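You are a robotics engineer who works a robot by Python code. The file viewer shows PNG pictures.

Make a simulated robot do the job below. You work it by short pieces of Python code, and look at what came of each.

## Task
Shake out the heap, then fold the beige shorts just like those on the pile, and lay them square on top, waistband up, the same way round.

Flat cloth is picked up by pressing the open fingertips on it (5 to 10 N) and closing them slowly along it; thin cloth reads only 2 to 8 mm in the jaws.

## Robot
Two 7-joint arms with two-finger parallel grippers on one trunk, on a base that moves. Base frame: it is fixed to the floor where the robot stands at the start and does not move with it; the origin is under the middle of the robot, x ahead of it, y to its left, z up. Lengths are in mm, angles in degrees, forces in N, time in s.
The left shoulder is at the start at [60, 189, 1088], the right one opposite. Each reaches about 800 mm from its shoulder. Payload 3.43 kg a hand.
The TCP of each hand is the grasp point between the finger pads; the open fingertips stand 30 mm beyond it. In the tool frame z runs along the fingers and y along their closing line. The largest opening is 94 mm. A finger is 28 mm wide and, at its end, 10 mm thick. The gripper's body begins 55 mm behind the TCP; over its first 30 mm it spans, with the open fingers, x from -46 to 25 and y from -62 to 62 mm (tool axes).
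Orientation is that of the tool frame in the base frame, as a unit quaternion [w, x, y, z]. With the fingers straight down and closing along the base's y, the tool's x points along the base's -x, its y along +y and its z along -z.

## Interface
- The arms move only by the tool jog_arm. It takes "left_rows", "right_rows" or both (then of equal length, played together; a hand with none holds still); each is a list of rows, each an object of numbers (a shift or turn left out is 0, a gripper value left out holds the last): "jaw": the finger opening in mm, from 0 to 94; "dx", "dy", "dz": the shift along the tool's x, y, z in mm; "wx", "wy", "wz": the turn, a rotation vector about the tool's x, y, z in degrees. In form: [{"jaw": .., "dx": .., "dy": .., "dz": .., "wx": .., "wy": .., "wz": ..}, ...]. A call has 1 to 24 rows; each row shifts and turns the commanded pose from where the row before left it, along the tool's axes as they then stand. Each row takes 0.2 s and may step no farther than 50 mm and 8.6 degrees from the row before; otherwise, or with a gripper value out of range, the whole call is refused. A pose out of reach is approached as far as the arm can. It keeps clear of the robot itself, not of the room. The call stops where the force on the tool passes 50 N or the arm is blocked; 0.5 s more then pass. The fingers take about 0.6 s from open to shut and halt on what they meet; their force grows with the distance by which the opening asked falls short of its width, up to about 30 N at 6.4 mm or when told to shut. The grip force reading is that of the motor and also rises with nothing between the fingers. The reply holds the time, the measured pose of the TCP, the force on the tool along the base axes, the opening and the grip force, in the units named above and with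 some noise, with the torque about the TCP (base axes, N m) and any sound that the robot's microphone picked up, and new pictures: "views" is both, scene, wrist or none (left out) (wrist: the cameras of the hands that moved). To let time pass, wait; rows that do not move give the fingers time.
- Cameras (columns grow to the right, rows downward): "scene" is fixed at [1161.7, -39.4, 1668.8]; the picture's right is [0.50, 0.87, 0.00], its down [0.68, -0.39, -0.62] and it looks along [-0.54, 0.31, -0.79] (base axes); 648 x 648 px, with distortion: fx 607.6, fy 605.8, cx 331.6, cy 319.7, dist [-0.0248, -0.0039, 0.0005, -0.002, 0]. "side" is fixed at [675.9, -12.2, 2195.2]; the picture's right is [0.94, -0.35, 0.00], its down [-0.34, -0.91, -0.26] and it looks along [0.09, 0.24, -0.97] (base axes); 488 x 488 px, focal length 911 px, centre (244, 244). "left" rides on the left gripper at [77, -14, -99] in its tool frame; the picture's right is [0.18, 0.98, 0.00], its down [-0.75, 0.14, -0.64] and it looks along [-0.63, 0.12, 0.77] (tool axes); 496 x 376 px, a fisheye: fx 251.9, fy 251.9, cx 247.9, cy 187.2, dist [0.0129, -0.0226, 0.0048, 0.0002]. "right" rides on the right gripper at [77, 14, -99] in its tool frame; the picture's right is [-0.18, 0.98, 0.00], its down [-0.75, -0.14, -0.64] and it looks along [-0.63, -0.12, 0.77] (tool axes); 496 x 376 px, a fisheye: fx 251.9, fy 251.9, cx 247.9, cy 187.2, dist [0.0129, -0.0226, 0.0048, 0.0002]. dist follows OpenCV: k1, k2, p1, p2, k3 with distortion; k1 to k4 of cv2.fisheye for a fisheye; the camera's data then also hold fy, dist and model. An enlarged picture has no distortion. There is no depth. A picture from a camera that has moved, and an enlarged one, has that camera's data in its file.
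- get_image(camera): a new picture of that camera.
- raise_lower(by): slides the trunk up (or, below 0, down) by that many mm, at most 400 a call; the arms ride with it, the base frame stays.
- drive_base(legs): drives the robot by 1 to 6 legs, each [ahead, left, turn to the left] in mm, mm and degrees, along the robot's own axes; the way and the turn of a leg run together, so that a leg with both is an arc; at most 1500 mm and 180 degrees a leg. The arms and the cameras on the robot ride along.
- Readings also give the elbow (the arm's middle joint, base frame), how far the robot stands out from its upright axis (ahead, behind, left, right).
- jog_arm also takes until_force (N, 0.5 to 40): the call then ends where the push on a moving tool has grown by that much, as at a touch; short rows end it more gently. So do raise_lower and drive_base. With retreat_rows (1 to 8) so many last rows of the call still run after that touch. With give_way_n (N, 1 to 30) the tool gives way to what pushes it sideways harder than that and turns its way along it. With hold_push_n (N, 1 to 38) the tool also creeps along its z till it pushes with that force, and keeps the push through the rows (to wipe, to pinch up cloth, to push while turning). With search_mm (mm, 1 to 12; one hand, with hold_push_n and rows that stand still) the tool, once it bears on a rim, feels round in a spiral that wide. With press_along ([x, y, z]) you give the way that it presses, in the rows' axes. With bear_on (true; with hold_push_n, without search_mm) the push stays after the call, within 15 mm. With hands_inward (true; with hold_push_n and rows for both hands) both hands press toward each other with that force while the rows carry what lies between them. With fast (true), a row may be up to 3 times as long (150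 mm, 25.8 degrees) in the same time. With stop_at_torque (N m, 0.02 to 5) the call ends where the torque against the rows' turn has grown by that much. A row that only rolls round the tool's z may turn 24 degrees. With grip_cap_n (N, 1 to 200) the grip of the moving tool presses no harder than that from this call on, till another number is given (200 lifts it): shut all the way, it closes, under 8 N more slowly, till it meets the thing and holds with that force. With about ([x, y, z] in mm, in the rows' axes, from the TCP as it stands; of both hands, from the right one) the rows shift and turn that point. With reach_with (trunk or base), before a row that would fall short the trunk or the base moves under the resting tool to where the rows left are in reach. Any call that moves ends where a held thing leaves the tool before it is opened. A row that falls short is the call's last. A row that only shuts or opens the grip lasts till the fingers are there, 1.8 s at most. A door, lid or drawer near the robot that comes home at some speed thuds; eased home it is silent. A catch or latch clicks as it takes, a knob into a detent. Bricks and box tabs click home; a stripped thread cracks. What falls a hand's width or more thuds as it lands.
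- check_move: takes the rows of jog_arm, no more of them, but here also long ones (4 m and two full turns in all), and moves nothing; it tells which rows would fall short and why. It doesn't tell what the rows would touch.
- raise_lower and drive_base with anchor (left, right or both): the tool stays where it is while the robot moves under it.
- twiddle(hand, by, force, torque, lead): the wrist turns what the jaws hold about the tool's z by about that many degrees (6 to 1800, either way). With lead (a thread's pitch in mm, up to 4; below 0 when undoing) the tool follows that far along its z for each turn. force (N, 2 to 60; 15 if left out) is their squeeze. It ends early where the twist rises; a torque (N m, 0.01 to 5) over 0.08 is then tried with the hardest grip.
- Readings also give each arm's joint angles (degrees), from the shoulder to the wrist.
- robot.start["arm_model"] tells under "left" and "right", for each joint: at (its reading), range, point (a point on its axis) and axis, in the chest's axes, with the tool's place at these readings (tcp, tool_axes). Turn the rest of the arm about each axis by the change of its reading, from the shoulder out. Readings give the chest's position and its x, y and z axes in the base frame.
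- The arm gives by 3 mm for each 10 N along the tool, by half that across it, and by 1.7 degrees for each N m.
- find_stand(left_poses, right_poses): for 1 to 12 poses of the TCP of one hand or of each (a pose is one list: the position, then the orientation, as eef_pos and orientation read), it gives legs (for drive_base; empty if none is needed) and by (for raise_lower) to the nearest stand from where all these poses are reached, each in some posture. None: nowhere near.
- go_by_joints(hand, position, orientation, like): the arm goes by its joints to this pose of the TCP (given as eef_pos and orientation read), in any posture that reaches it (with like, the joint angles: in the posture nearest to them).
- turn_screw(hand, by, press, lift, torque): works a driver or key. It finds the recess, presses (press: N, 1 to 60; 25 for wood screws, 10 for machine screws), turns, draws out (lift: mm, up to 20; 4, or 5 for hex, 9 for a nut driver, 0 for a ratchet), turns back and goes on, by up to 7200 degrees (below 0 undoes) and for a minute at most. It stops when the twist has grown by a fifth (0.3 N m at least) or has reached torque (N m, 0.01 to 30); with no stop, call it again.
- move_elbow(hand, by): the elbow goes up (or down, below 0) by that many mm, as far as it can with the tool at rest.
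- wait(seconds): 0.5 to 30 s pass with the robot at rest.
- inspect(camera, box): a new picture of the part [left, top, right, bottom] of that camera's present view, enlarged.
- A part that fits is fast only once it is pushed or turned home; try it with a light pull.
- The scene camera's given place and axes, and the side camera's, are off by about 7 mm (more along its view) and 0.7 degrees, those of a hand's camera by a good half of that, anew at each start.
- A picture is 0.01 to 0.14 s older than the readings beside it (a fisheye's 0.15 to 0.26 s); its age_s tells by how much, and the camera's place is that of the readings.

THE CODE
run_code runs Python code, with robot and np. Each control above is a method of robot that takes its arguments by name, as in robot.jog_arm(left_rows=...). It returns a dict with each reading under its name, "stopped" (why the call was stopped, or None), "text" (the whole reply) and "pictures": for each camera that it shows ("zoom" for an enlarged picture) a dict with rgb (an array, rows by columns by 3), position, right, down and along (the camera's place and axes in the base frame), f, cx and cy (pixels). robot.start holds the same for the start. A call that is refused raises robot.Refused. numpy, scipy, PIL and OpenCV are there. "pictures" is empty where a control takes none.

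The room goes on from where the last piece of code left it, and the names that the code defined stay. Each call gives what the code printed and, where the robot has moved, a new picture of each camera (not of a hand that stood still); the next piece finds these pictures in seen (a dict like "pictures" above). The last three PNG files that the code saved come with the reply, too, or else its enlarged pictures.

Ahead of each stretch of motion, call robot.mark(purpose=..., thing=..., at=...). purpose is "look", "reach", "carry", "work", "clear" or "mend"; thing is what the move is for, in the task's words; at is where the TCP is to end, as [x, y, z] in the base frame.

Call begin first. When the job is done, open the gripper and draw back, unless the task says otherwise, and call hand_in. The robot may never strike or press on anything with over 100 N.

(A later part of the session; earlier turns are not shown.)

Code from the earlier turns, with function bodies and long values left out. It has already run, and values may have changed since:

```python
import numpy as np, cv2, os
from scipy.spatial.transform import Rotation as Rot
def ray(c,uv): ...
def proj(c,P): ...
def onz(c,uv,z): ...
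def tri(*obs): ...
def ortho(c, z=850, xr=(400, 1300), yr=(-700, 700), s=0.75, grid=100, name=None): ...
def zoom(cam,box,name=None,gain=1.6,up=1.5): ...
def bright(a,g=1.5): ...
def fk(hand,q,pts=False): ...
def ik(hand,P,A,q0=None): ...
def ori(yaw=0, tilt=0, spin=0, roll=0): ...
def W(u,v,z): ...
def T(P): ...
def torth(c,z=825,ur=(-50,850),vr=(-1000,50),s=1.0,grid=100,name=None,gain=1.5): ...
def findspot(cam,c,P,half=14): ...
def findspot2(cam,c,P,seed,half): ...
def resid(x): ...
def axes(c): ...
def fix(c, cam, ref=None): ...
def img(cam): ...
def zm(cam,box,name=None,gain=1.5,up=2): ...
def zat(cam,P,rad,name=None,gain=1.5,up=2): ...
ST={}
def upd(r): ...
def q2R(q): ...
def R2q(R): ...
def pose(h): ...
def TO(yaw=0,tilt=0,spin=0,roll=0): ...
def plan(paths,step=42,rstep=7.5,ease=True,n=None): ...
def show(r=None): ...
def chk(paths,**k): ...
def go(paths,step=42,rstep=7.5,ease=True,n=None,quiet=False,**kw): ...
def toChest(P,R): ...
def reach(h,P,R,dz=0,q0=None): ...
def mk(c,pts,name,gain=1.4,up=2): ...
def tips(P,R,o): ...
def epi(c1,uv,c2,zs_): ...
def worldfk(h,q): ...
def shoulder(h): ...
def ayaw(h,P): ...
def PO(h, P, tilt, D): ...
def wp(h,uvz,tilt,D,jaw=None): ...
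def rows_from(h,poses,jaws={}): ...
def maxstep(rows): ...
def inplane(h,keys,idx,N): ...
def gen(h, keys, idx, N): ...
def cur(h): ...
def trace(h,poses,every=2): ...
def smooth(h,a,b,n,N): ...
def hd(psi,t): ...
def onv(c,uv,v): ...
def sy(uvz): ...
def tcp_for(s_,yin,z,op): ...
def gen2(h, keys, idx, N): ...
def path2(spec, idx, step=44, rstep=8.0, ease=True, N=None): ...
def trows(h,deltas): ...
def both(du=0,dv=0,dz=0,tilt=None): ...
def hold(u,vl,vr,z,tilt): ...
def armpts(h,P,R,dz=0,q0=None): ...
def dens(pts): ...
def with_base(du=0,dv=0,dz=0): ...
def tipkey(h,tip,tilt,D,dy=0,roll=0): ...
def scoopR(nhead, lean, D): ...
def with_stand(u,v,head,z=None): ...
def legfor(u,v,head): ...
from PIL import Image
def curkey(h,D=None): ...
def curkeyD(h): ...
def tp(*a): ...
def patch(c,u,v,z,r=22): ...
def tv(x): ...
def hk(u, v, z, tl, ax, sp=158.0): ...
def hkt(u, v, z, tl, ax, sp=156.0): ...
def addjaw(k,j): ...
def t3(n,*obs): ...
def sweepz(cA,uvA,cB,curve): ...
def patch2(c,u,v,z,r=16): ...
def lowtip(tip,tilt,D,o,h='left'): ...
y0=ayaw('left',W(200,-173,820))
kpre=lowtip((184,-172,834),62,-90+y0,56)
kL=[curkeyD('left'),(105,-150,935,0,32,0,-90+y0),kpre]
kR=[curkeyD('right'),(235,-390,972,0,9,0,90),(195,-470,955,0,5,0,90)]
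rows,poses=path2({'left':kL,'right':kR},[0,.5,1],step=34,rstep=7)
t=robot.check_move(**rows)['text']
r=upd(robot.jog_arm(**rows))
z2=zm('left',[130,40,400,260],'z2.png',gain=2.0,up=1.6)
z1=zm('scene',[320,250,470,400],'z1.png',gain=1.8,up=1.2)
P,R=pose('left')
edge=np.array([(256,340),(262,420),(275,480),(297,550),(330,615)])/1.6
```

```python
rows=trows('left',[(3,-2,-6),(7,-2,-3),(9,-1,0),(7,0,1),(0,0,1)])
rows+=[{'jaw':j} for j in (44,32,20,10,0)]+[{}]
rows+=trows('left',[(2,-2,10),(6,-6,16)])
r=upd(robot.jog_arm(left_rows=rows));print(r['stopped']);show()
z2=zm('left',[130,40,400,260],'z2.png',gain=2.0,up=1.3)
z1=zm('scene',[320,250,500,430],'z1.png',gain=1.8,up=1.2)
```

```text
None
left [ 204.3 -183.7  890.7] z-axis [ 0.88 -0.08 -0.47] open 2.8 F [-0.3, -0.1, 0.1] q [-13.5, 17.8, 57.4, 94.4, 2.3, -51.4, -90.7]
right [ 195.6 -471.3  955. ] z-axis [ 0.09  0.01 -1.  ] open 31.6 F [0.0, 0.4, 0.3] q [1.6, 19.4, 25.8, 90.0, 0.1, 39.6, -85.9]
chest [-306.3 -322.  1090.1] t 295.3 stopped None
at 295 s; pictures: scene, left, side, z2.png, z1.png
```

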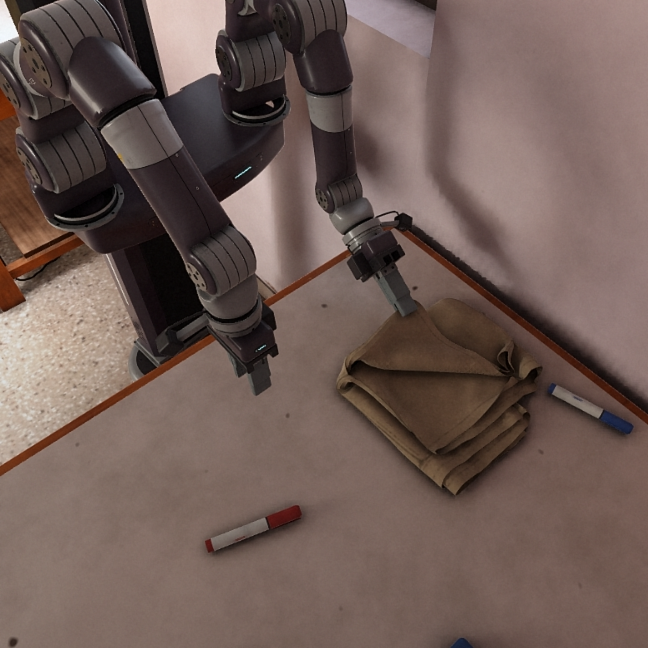

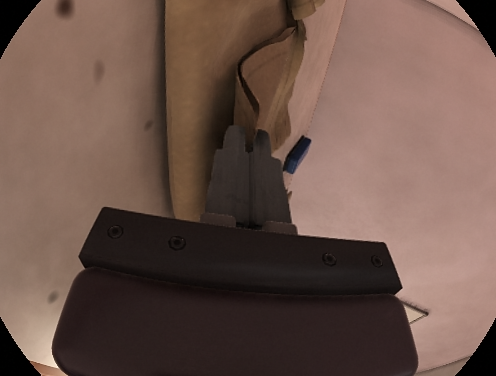

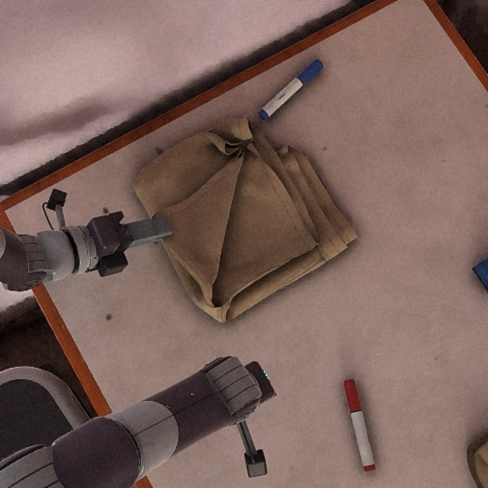

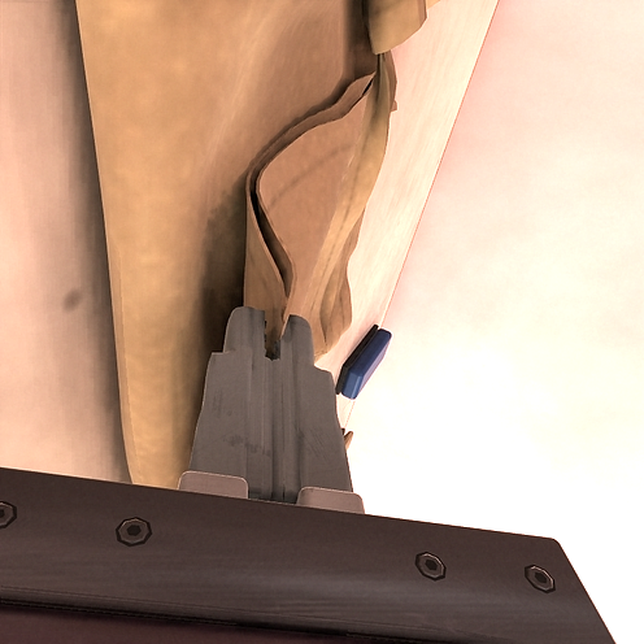

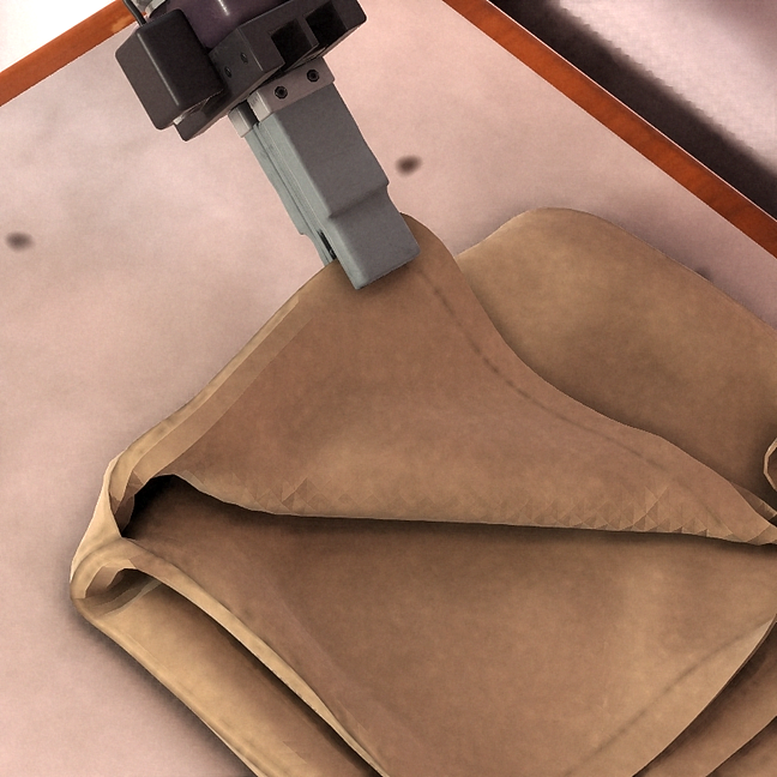

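```python
kL=[curkeyD('left'),tipkey('left',(262,-208,912),48,-112),tipkey('left',(308,-240,927),36,-132),tipkey('left',(352,-272,906),29,-150),tipkey('left',(380,-293,868),27,-162)]
rows,poses=path2({'left':kL},[0,1,2,3,4],step=22,rstep=6)
t=robot.check_move(**rows)['text'];print(len(rows['left_rows']),t[:500]);trace('left',poses['left'],every=2)
if 'every row' in t:
    robot.mark(purpose='mend',thing='turned-back hem corner of the beige shorts',at=list(poses['left'][-1][0]))
    r=upd(robot.jog_arm(**rows));print(r['stopped']);show()
    cs=img('scene'); cd=img('side')
    a=torth(cs,z=828,ur=(130,560),vr=(-420,10),s=1.8,grid=50,gain=1.6)
    b=torth(cd,z=828,ur=(130,560),vr=(-420,10),s=1.8,grid=50,gain=1.6)
    Image.fromarray(np.hstack([a,b])).save('m1.png')
```

```text
14 every row is in reach
left 0 [ 209. -186.  898.] [-13.  17.  55.  95.  -0. -46. -92.] 0.0 wrist [  34. -165. 1002.]
left 2 [ 231. -198.  923.] [-14.  16.  47.  93.  -0. -28. -99.] 0.0 wrist [  72. -176. 1051.]
left 4 [ 254. -213.  938.] [ -15.   20.   40.   87.   -0.  -11. -108.] 0.0 wrist [ 113. -190. 1085.]
left 6 [ 281. -230.  948.] [ -16.   25.   34.   79.    0.    4. -117.] 0.0 wrist [ 156. -207. 1109.]
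left 8 [ 309. -248.  947.] [ -18.   35.   27.   69.    0.   17. -127.] 0.0 wrist [ 199. -225. 1118.]
left 10 [ 338. -268.  931.] [ -19.   47.   19.   57.    0.   28. -137.] 0.0 wrist [ 241. -246. 1110.]
left 12 [ 363. -286.  902.] [ -20.   61.   13.   44.    0.   35. -146.] 0.0 wrist [ 273. -264. 1085.]
left 13 [ 368. -290.  893.] [ -20.   64.   12.   41.    0.   36. -148.] 0.0 wrist [ 277. -267. 1076.]
None
left [ 367.  -290.3  893.2] z-axis [ 0.44 -0.11 -0.89] open 2.8 F [-0.7, 0.0, 0.4] q [-20.3, 62.9, 11.9, 42.4, 0.1, 35.6, -147.6]
right [ 195.5 -471.5  955.1] z-axis [ 0.09  0.01 -1.  ] open 31.6 F [0.1, 0.5, 0.2] q [1.6, 19.1, 25.8, 90.2, 0.1, 39.5, -85.9]
chest [-305.7 -322.4 1090.1] t 298.6 stopped None
at 299 s; pictures: scene, left, side, m1.png
```

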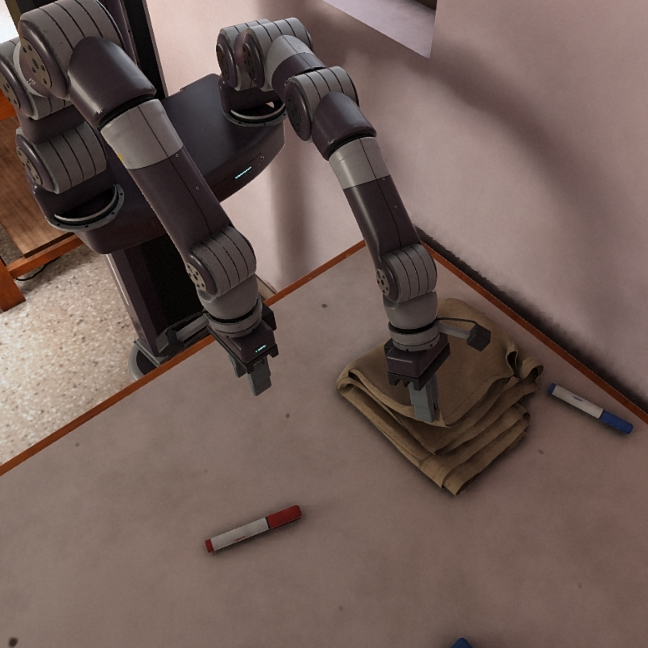

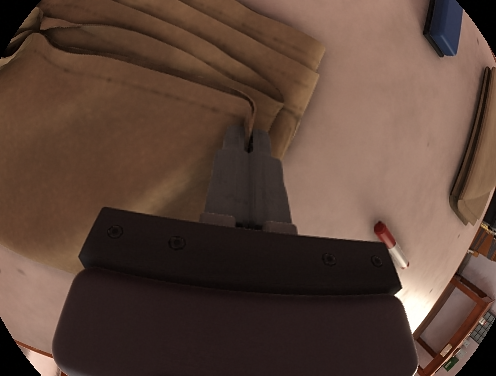

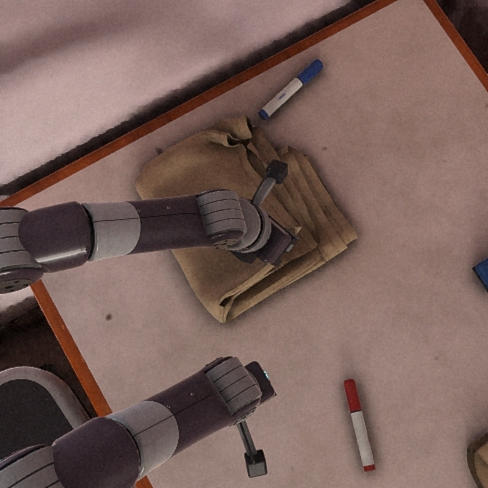

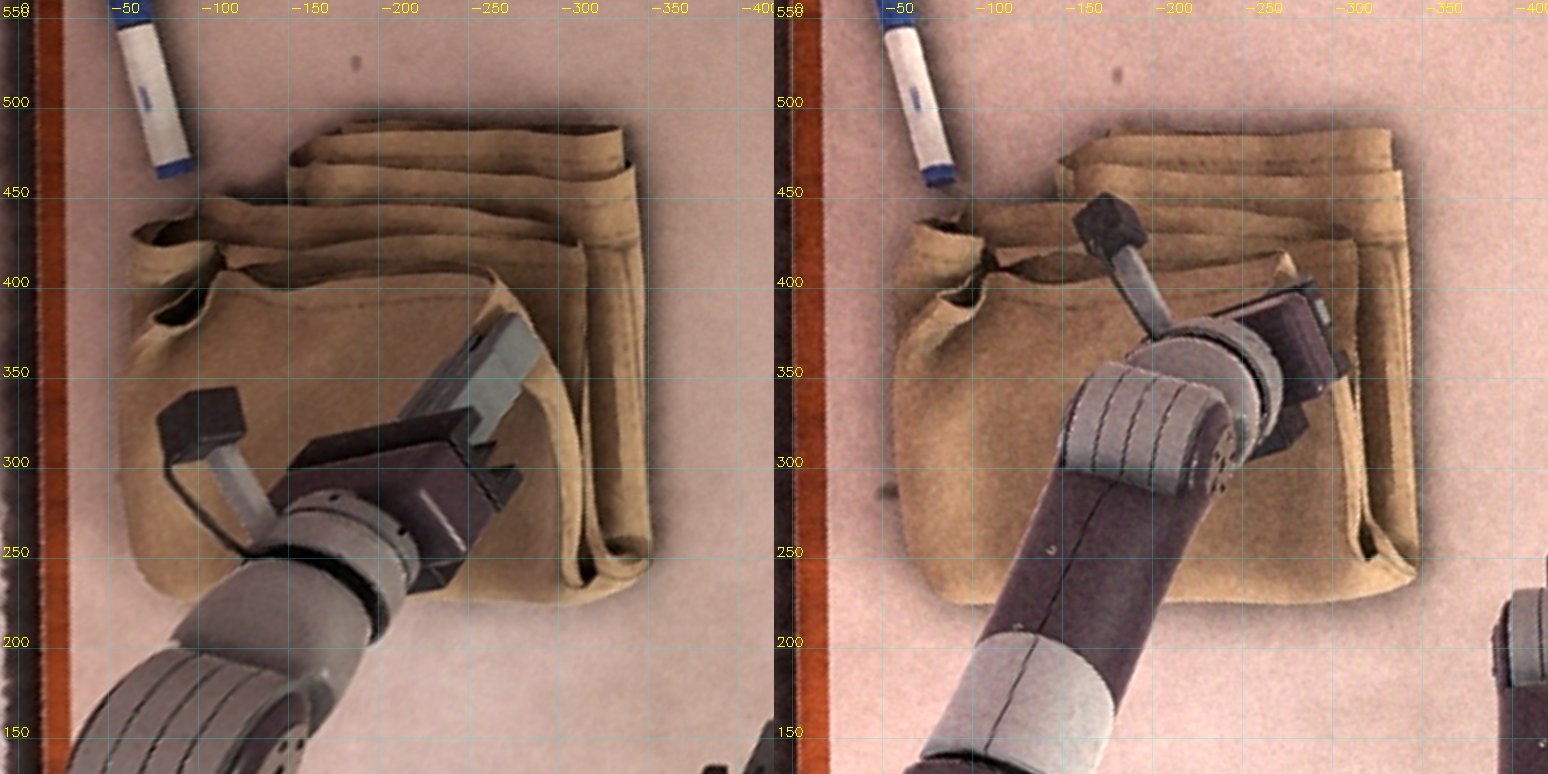

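```python
kL=[curkeyD('left'),tipkey('left',(382,-295,856),27,-162)]
rows,poses=path2({'left':kL},[0,1],N=1,ease=False)
rows['left_rows']+=[{'jaw':16},{'jaw':28}]
robot.mark(purpose='clear',thing='beige shorts',at=list(W(372,-312,920)))
r=upd(robot.jog_arm(**rows));print(r['stopped'])
kL=[curkeyD('left'),tipkey('left',(386,-313,858),28,-162),tipkey('left',(384,-316,890),28,-160),(320,-235,950,0,20,0,-128),(215,-122,945,0,9,0,-90)]
k0=curkeyD('right')
kR=[k0,k0,k0,(200,-435,953,0,6,0,90),(212,-300,945,0,8,0,90)]
rows,poses=path2({'left':kL,'right':kR},[0,1,2,3,4],step=24,rstep=7)
N=len(rows['left_rows'])
for h in ('left','right'):
    for i,x in enumerate(rows[h+'_rows']):
        if i>=N-6: x['jaw']=float(34+6*(i-(N-6)))
t=robot.check_move(**rows)['text'];print(N,t[:500])
if 'every row' in t:
    robot.mark(purpose='reach',thing='folded edge of the beige shorts',at=list(poses['right'][-1][0]))
    r=upd(robot.jog_arm(**rows));print(r['stopped']);show()
    z1=zm('scene',[330,280,560,510],'z1.png',gain=1.8,up=1.5); cd=img('side')
    a=torth(z1,z=828,ur=(130,560),vr=(-420,10),s=1.8,grid=50,gain=1.6)
    b=torth(cd,z=828,ur=(130,560),vr=(-420,10),s=1.8,grid=50,gain=1.6)
    Image.fromarray(np.hstack([a,b])).save('m1.png')
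```

```text
None
Traceback (most recent call last):
  File "code118", line 14, in <module>
    t=robot.check_move(**rows)['text'];print(N,t[:500])
      ~~~~~~~~~~~~~~~~^^^^^^^^
Refused: the rows must be a list of 1 to 24 entries
at 300 s; pictures: scene, left, side
```

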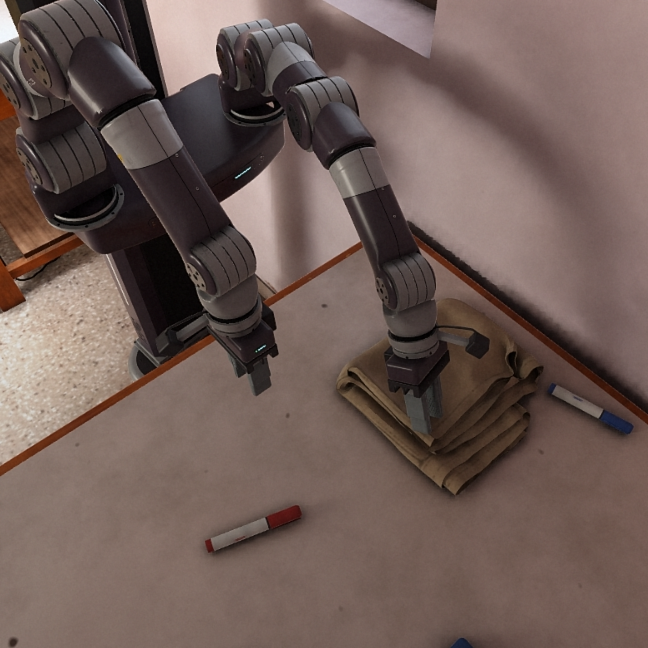

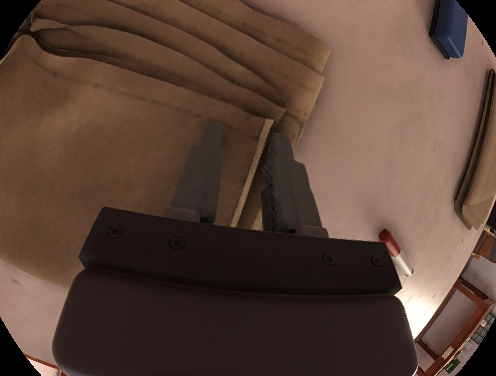

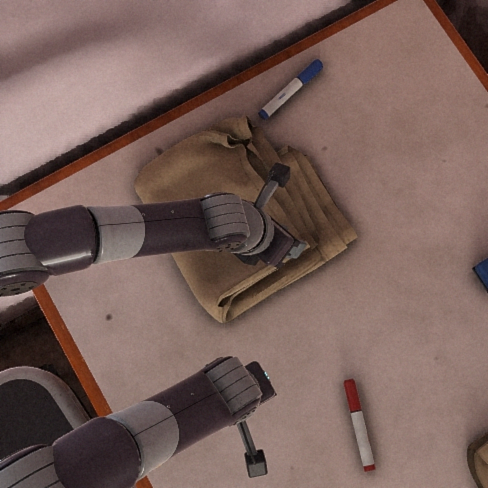

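```python
z1=zm('scene',[460,310,560,410],'z1.png',gain=1.8,up=1.2)
z3=zm('side',[195,105,285,195],'z3.png',gain=1.8,up=1.5)
z2=zm('left',[0,0,140,140],'z2.png',gain=2.0,up=1.5)
```

```text
at 300 s; pictures: z1.png, z3.png, z2.png
```

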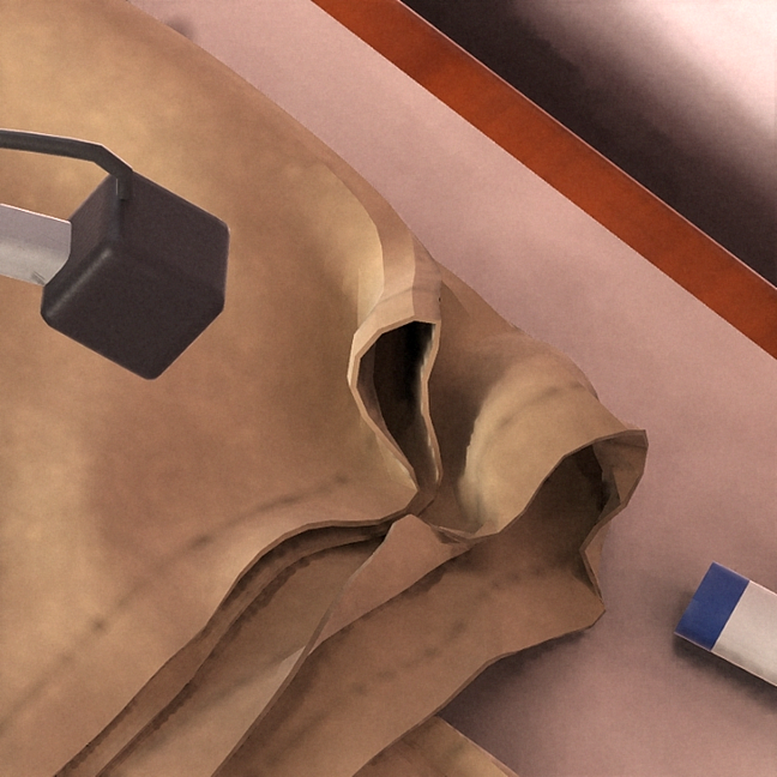

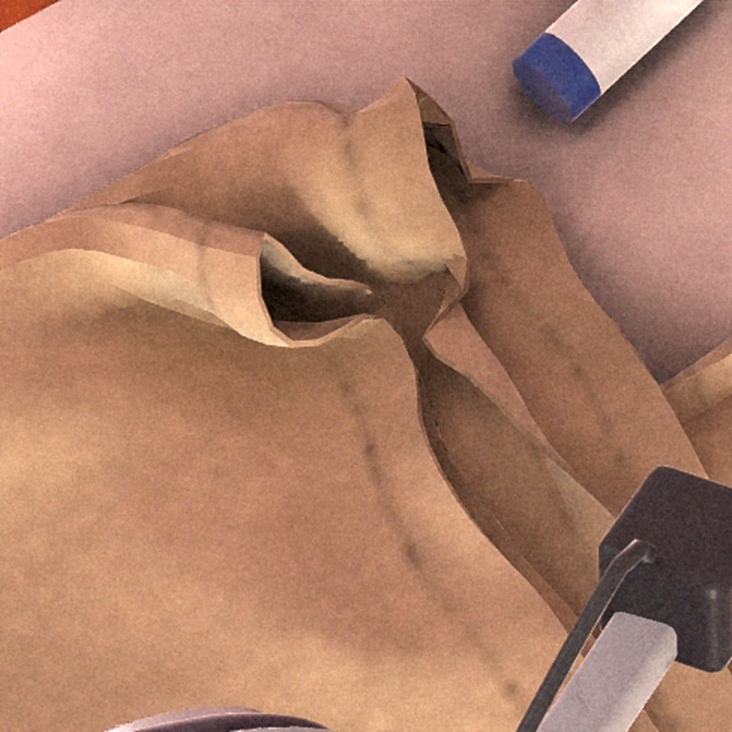

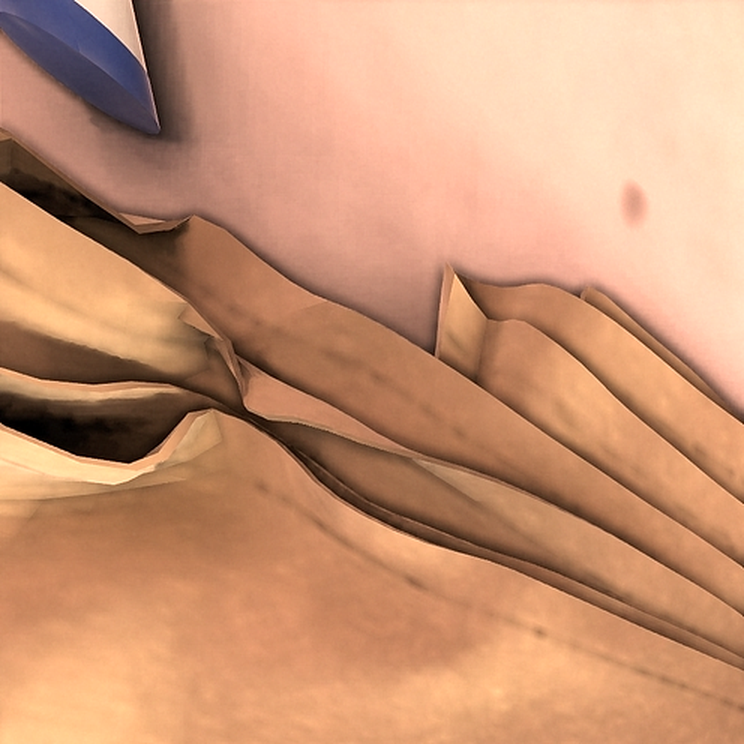

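```python
kL=[curkeyD('left'),tipkey('left',(376,-290,895),26,-158),(305,-220,945,0,18,0,-126),(240,-120,915,0,10,0,-90)]
k0=curkeyD('right')
kR=[k0,(196,-468,955,0,5,0,90),(210,-405,948,0,7,0,90),(240,-290,915,0,10,0,90)]
rows,poses=path2({'left':kL,'right':kR},[0,.6,1.6,2.8],step=30,rstep=7.5)
# end exactly square to the fold
RR=scoopR(180,10,90);RL=scoopR(180,10,-90)
for h,Rf in (('left',RL),('right',RR)):
    ps=poses[h];n=len(ps);dR=Rot.from_matrix(Rf@ps[-1][1].T).as_rotvec()
    poses[h]=[(p,Rot.from_rotvec(dR*max(0,(i+1-(n-6))/6)).as_matrix()@R) for i,(p,R) in enumerate(ps)]
    rows[h+'_rows']=rows_from(h,poses[h])
    for i,x in enumerate(rows[h+'_rows']):
        if i>=n-6: x['jaw']=float(36+6*(i-(n-6)))
t=robot.check_move(**rows)['text'];print(n,t[:500],[maxstep(v) for v in rows.values()])
if 'every row' in t:
    robot.mark(purpose='reach',thing='folded edge of the beige shorts',at=list(W(246,-290,848)))
    r=upd(robot.jog_arm(**rows));print(r['stopped']);show()
    z1=zm('scene',[330,280,560,510],'z1.png',gain=1.8,up=1.5); cd=img('side')
    a=torth(img('right'),z=822,ur=(130,560),vr=(-420,10),s=1.8,grid=50,gain=1.6)
    b=torth(img('left'),z=822,ur=(130,560),vr=(-420,10),s=1.8,grid=50,gain=1.6)
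    Image.fromarray(np.hstack([b,a])).save('m1.png')
```

```text
Traceback (most recent call last):
  File "code120", line 13, in <module>
    t=robot.check_move(**rows)['text'];print(n,t[:500],[maxstep(v) for v in rows.values()])
      ~~~~~~~~~~~~~~~~^^^^^^^^
Refused: the rows must be a list of 1 to 24 entries
at 300 s; pictures: none, as the robot has not moved
```

```python
print(curkeyD('left')[-1])
def curkeyD(h):
    P,R=pose(h);z=R[:,2];tilt=np.degrees(np.arccos(-z[2]));y=ayaw(h,P)
    best=min(np.arange(-180,180,.5),key=lambda D:Rot.from_matrix(TO(y,tilt,D-y).T@R).magnitude())
    return (*T(P),0,tilt,0,best)
kL=[curkeyD('left'),tipkey('left',(376,-290,895),26,-158),(305,-220,945,0,18,0,-126),(240,-120,915,0,10,0,-90)]
k0=curkeyD('right');print(kL[0],k0)
kR=[k0,(196,-468,955,0,5,0,90),(210,-405,948,0,7,0,90),(240,-290,915,0,10,0,90)]
rows,poses=path2({'left':kL,'right':kR},[0,.6,1.6,2.8],step=30,rstep=7.5)
for h,Rf in (('left',RL),('right',RR)):
    ps=poses[h];n=len(ps);dR=Rot.from_matrix(Rf@ps[-1][1].T).as_rotvec()
    poses[h]=[(p,Rot.from_rotvec(dR*max(0,(i+1-(n-6))/6)).as_matrix()@R) for i,(p,R) in enumerate(ps)]
    rows[h+'_rows']=rows_from(h,poses[h])
    for i,x in enumerate(rows[h+'_rows']):
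        if i>=n-6: x['jaw']=float(36+6*(i-(n-6)))
t=robot.check_move(**rows)['text'];print(n,t[:500],[maxstep(v) for v in rows.values()])
if 'every row' in t and n<18:
    robot.mark(purpose='reach',thing='folded edge of the beige shorts',at=list(W(246,-290,848)))
    r=upd(robot.jog_arm(**rows));print(r['stopped']);show()
    z1=zm('scene',[330,280,560,510],'z1.png',gain=1.8,up=1.5); cd=img('side')
    a=torth(img('right'),z=822,ur=(130,560),vr=(-420,10),s=1.8,grid=50,gain=1.6)
    b=torth(img('left'),z=822,ur=(130,560),vr=(-420,10),s=1.8,grid=50,gain=1.6)
    Image.fromarray(np.hstack([b,a])).save('m1.png')
```

```text
198.0
(np.float64(371.18556127915554), np.float64(-292.045782537393), np.float64(880.8), 0, np.float64(27.113032363675885), 0, np.float64(-162.0)) (np.float64(195.72033400697168), np.float64(-471.4974028096013), np.float64(955.0), 0, np.float64(5.183170438270396), 0, np.float64(90.0))
12 every row is in reach [(np.float64(28.4), np.float64(7.2)), (np.float64(28.2), np.float64(0.7))]
None
left [ 240.1 -118.3  915. ] z-axis [ 0.17 -0.   -0.99] open 66.0 F [0.0, -0.1, 0.5] q [-4.8, 35.1, 24.0, 72.5, 0.6, 38.4, -91.8]
right [ 239.2 -289.6  914.6] z-axis [ 0.17 -0.   -0.99] open 65.7 F [0.2, 0.7, 0.1] q [-20.3, 38.0, 21.4, 70.9, -6.7, 41.1, -58.8]
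chest [-305.8 -321.2 1090.1] t 303.2 stopped None
at 303 s; pictures: scene, right, left, side, z1.png, m1.png
```

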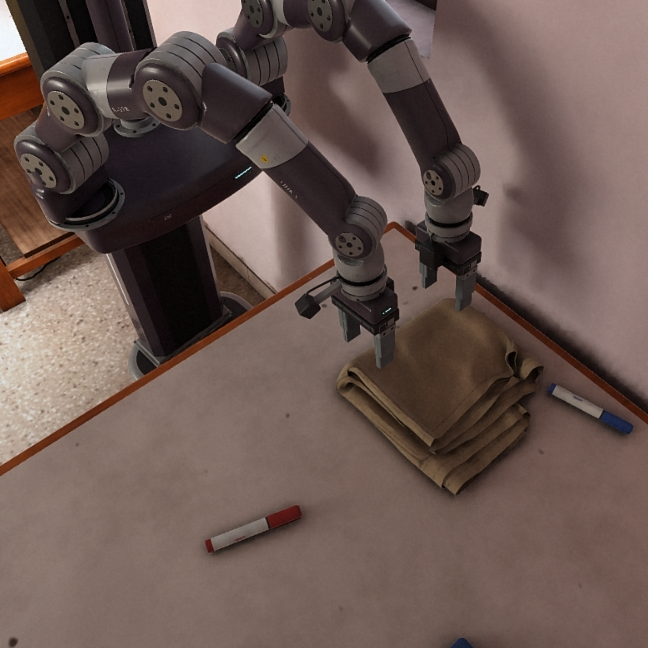

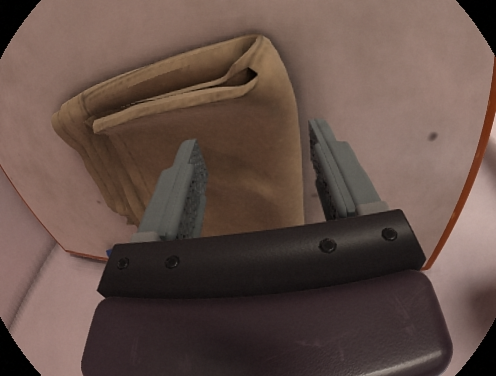

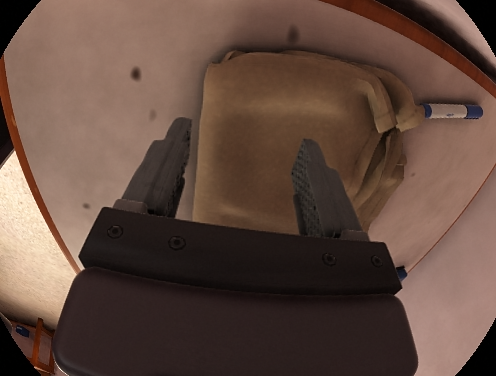

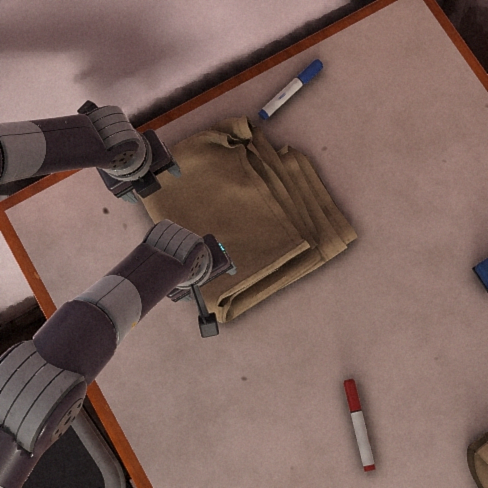

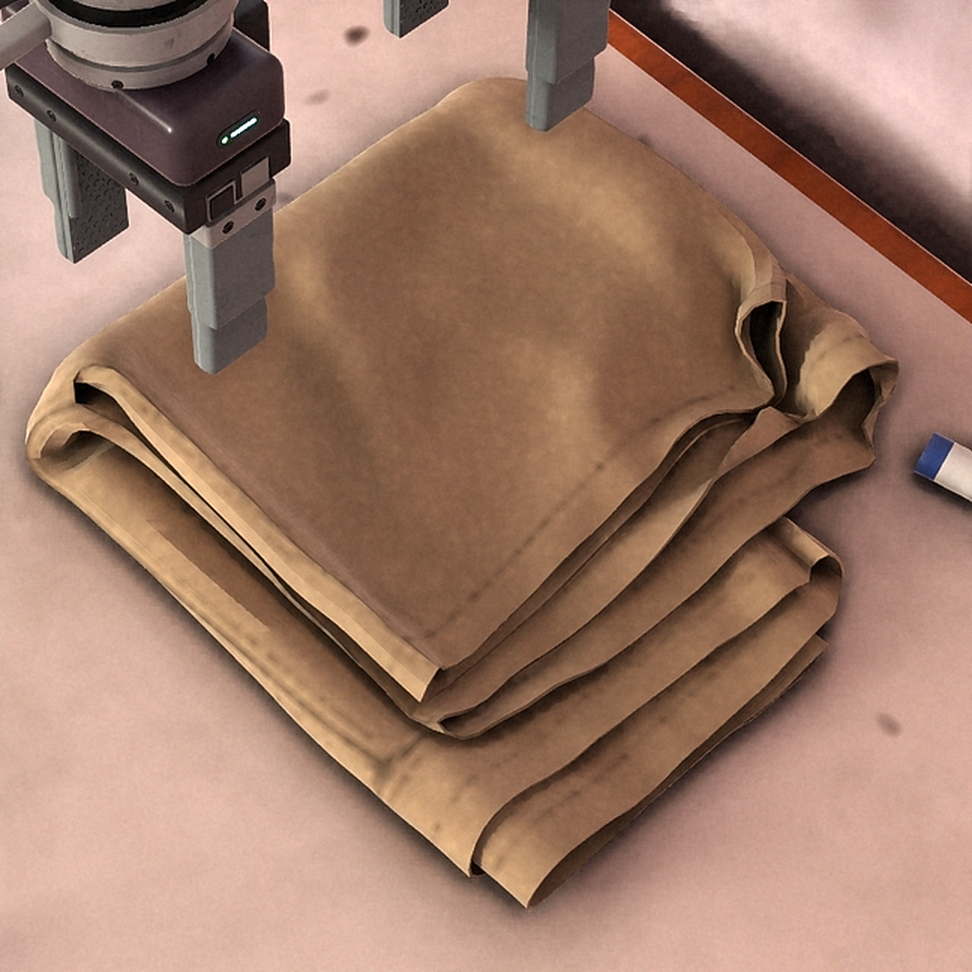

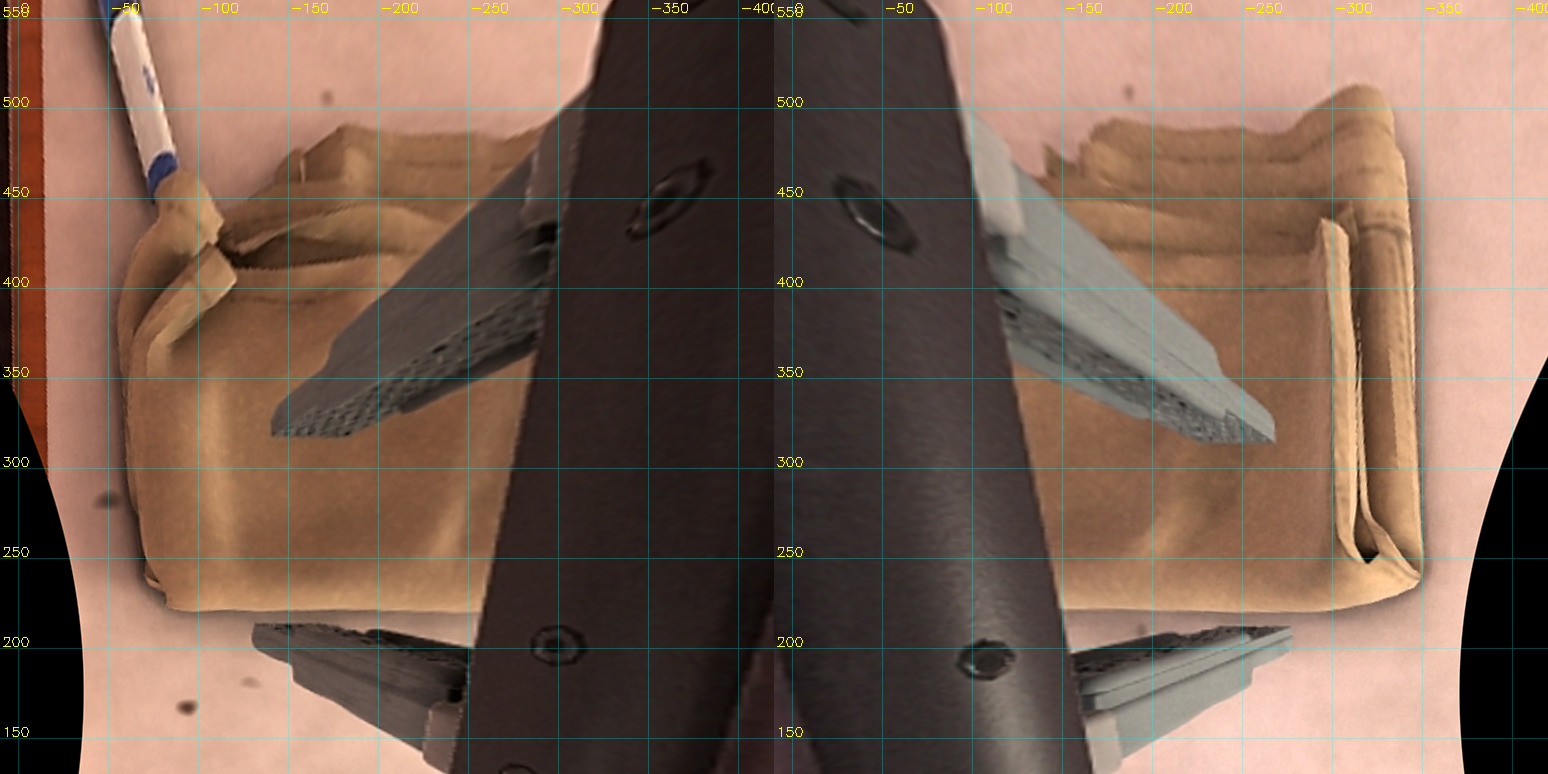

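```python
pa={'right':[(W(244,-283,872),RR,66)],'left':[(W(244,-118,872),RL,66)]}
r=go(pa,step=22,quiet=True)
d=[(0,0,-4)]*7
r=upd(robot.jog_arm(right_rows=trows('right',d),left_rows=trows('left',d),until_force=4));show();print(r['stopped'])
cl_=[{},{},{},{}]+[{'jaw':j} for j in (58,50,42,34,26,18,9,0)]+[{}]
r=upd(robot.jog_arm(right_rows=cl_,left_rows=cl_,hold_push_n=8));show();print(r['stopped'])
z1=zm('right',[130,20,350,240],'z1.png',gain=2,up=1.3)
z2=zm('left',[140,10,360,230],'z2.png',gain=2.3,up=1.3)
z3=zm('scene',[320,270,560,510],'z3.png',gain=1.8,up=1.3)
```

```text
left [ 243.7 -117.7  851.4] z-axis [ 0.17 -0.   -0.99] open 66.0 F [-0.3, -0.2, 0.7] q [-4.8, 42.4, 26.3, 69.3, 0.6, 31.9, -91.9]
right [ 245.3 -283.   851.8] z-axis [ 0.18 -0.   -0.98] open 65.7 F [0.0, 0.5, 0.8] q [-20.9, 45.9, 23.1, 66.8, -8.3, 35.2, -56.7]
chest [-305.7 -321.1 1090.1] t 306.6 stopped stopped in row 7 (right hand): the force on the tool changed by as much as was asked; the commanded pose now lies on the row's line, as far along as the tool got
stopped in row 7 (right hand): the force on the tool changed by as much as was asked; the commanded pose now lies on the row's line, as far along as the tool got
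left [ 246.4 -118.3  849.2] z-axis [ 0.18 -0.   -0.98] open 25.4 F [-0.3, -0.4, 2.8] q [-4.8, 43.0, 26.3, 68.8, 0.7, 31.3, -91.4]
right [ 246.9 -282.1  852.1] z-axis [ 0.18 -0.   -0.98] open 23.6 F [-0.3, 0.1, 4.2] q [-20.8, 46.4, 22.9, 66.3, -8.1, 35.3, -56.9]
chest [-306.4 -321.3 1090. ] t 309.9 stopped stopped in row 9 (left hand): the held thing left the tool; the commanded pose is now the measured one
stopped in row 9 (left hand): the held thing left the tool; the commanded pose is now the measured one
at 310 s; pictures: scene, right, left, side, z1.png, z2.png, z3.png
```

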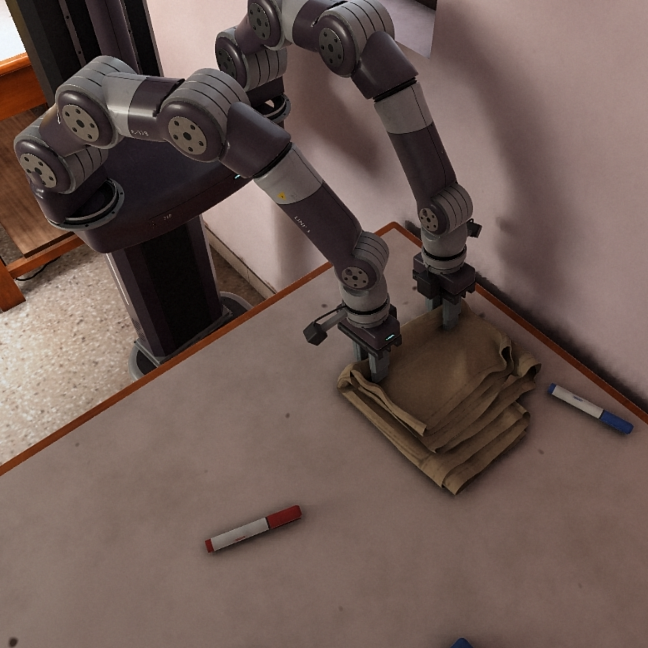

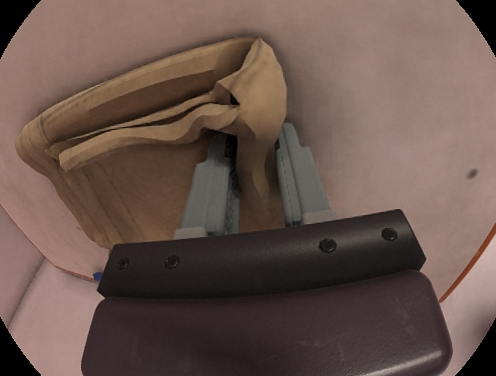

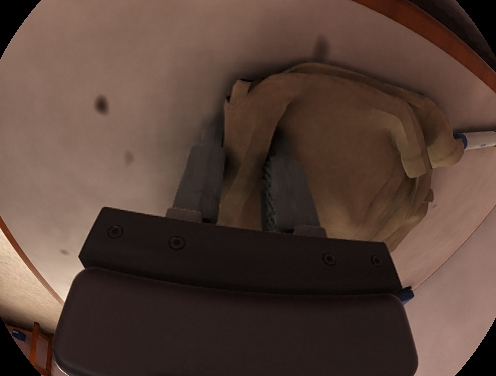

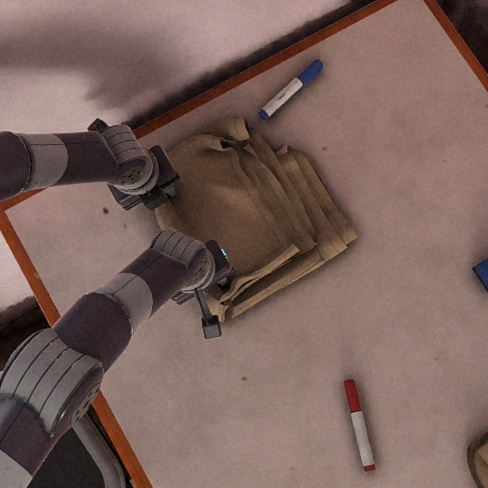

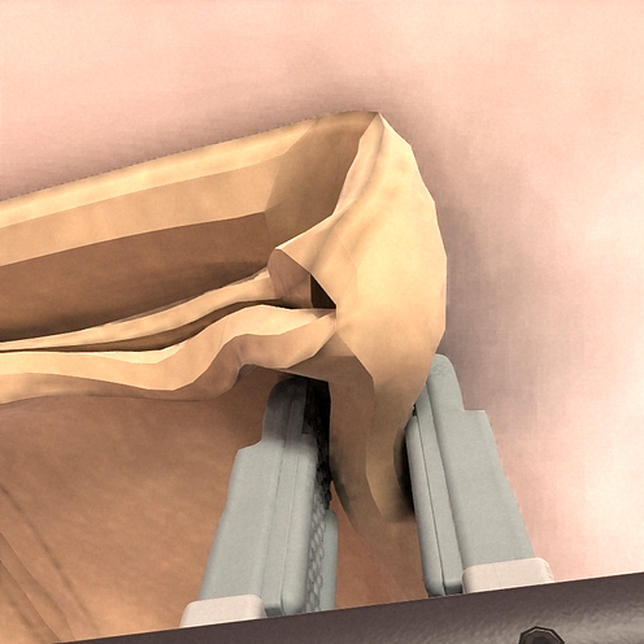

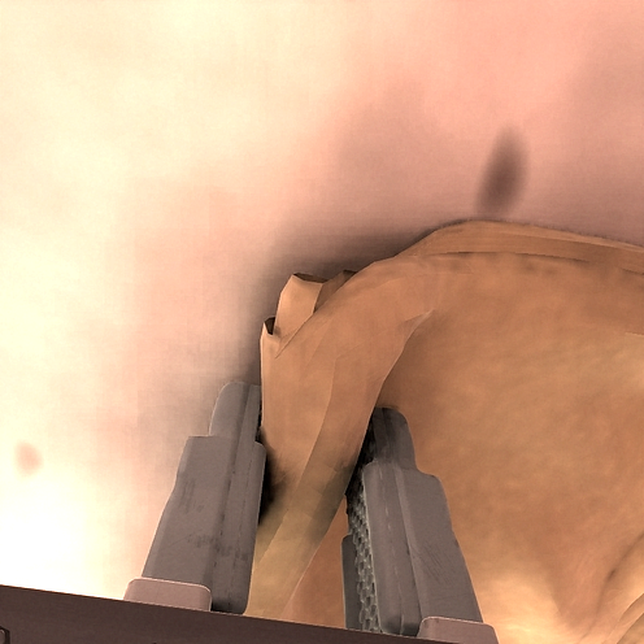

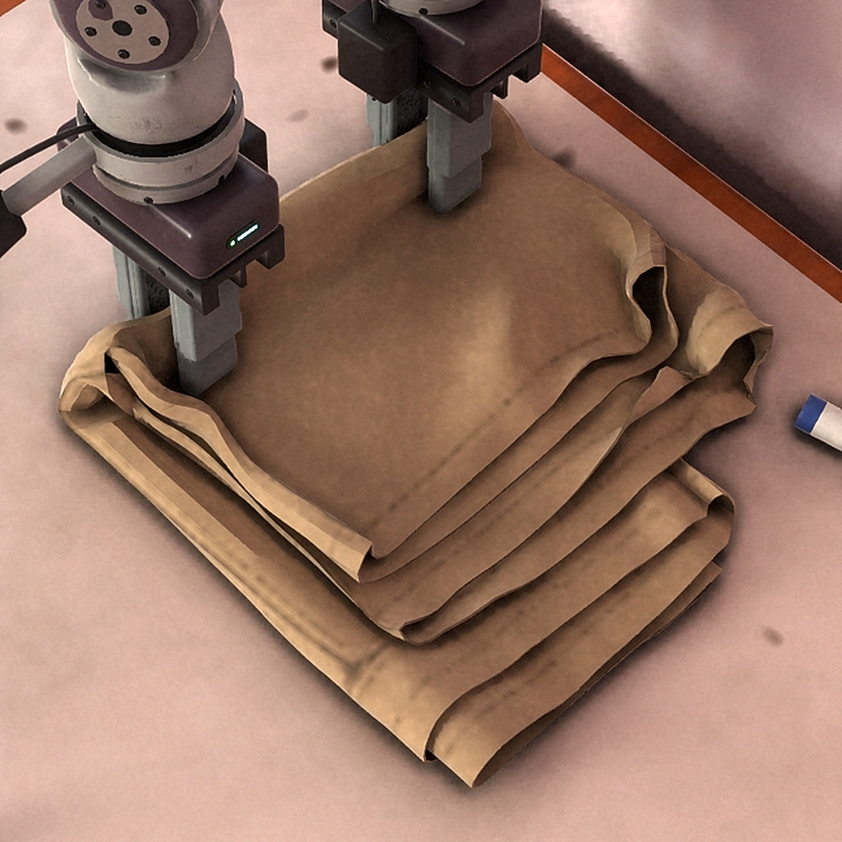

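```python
cl_=[{},{}]+[{'jaw':j} for j in (17,9,0)]+[{}]
r=upd(robot.jog_arm(right_rows=cl_,left_rows=cl_,hold_push_n=8));show();print(r['stopped'],ST['left_gripper_force'],ST['right_gripper_force'])
z1=zm('right',[130,20,350,240],'z1.png',gain=2,up=1.3)
z2=zm('left',[140,10,360,230],'z2.png',gain=2.3,up=1.3)
```

```text
left [ 246.  -118.8  850. ] z-axis [ 0.18  0.   -0.98] open 15.8 F [-1.2, -1.6, 8.0] q [-5.0, 43.1, 26.2, 68.7, 0.2, 31.4, -90.7]
right [ 247.4 -281.6  853.5] z-axis [ 0.18  0.   -0.98] open 10.2 F [-1.1, 1.1, 9.5] q [-20.8, 46.4, 22.8, 66.2, -8.1, 35.3, -56.8]
chest [-307.7 -321.6 1090.1] t 312.4 stopped None
None 27.8 28.4
at 312 s; pictures: scene, right, left, side, z1.png, z2.png
```

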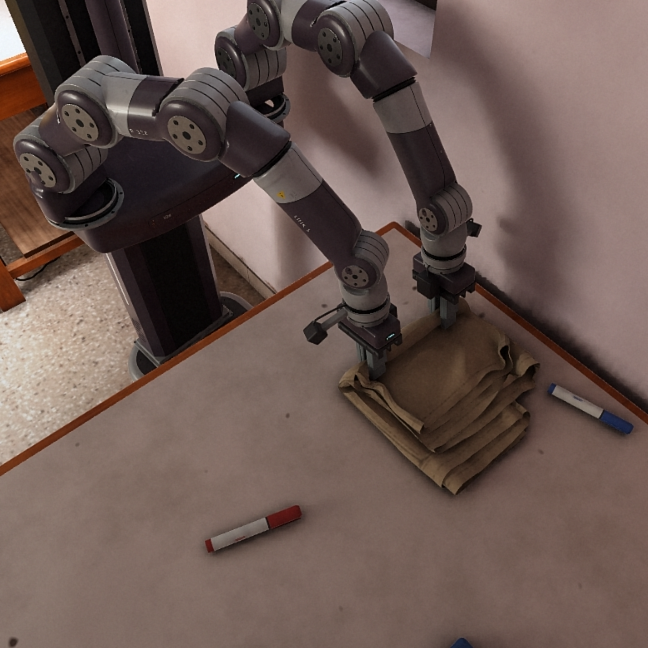

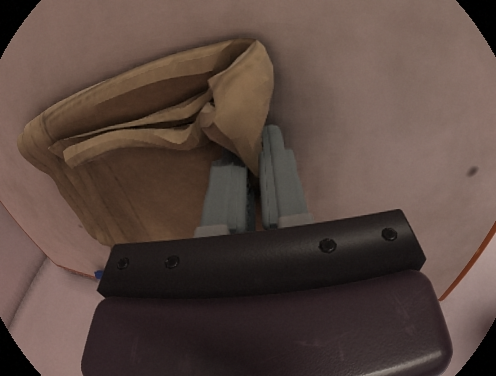

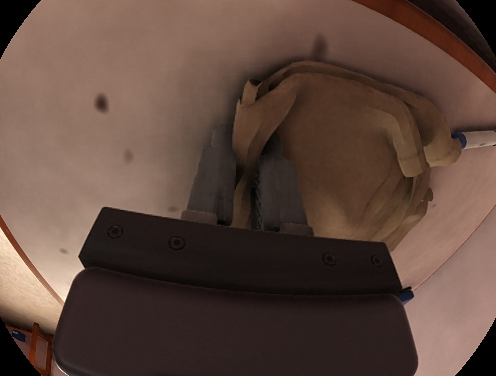

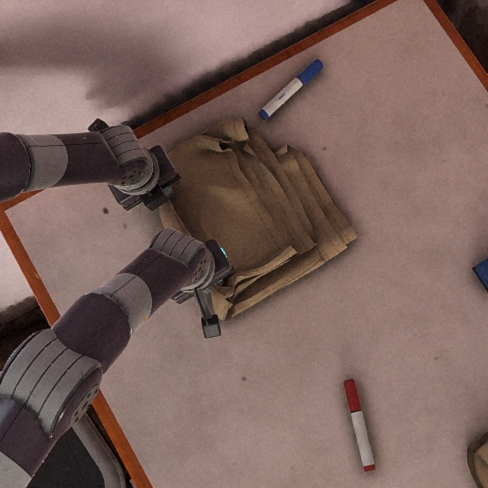

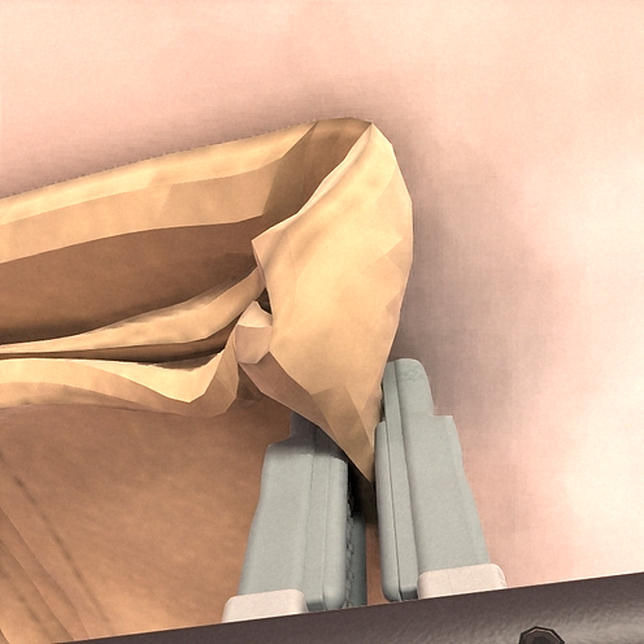

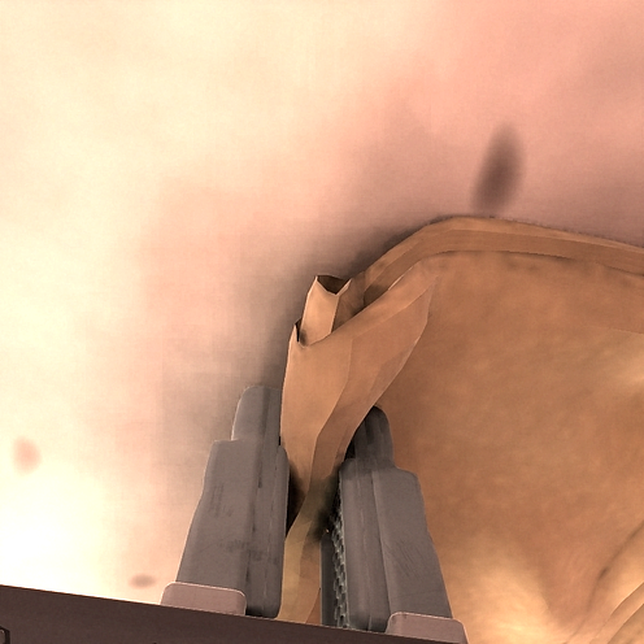

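```python
robot.mark(purpose='carry',thing='folded beige shorts to the pile',at=list(W(250,-282,940)))
r=upd(robot.raise_lower(by=90));show();print(r['stopped'])
z1=zm('right',[100,10,350,260],'z1.png',gain=2,up=1.3)
z2=zm('left',[140,0,400,260],'z2.png',gain=2.3,up=1.3)
z3=zm('scene',[300,240,560,500],'z3.png',gain=1.8,up=1.3)
```

```text
left [ 247.3 -118.7  936.1] z-axis [ 0.18  0.   -0.98] open 7.8 F [0.0, -1.0, -0.5] q [-5.0, 43.3, 26.2, 68.7, 0.2, 31.4, -90.7]
right [ 247.5 -282.2  938.5] z-axis [ 0.18 -0.   -0.98] open 9.3 F [0.4, 0.9, -0.3] q [-20.9, 46.6, 22.6, 66.6, -8.3, 35.1, -56.6]
chest [-304.8 -320.7 1179.1] t 314.1 stopped None
None
at 314 s; pictures: scene, right, left, side, z1.png, z2.png, z3.png
```

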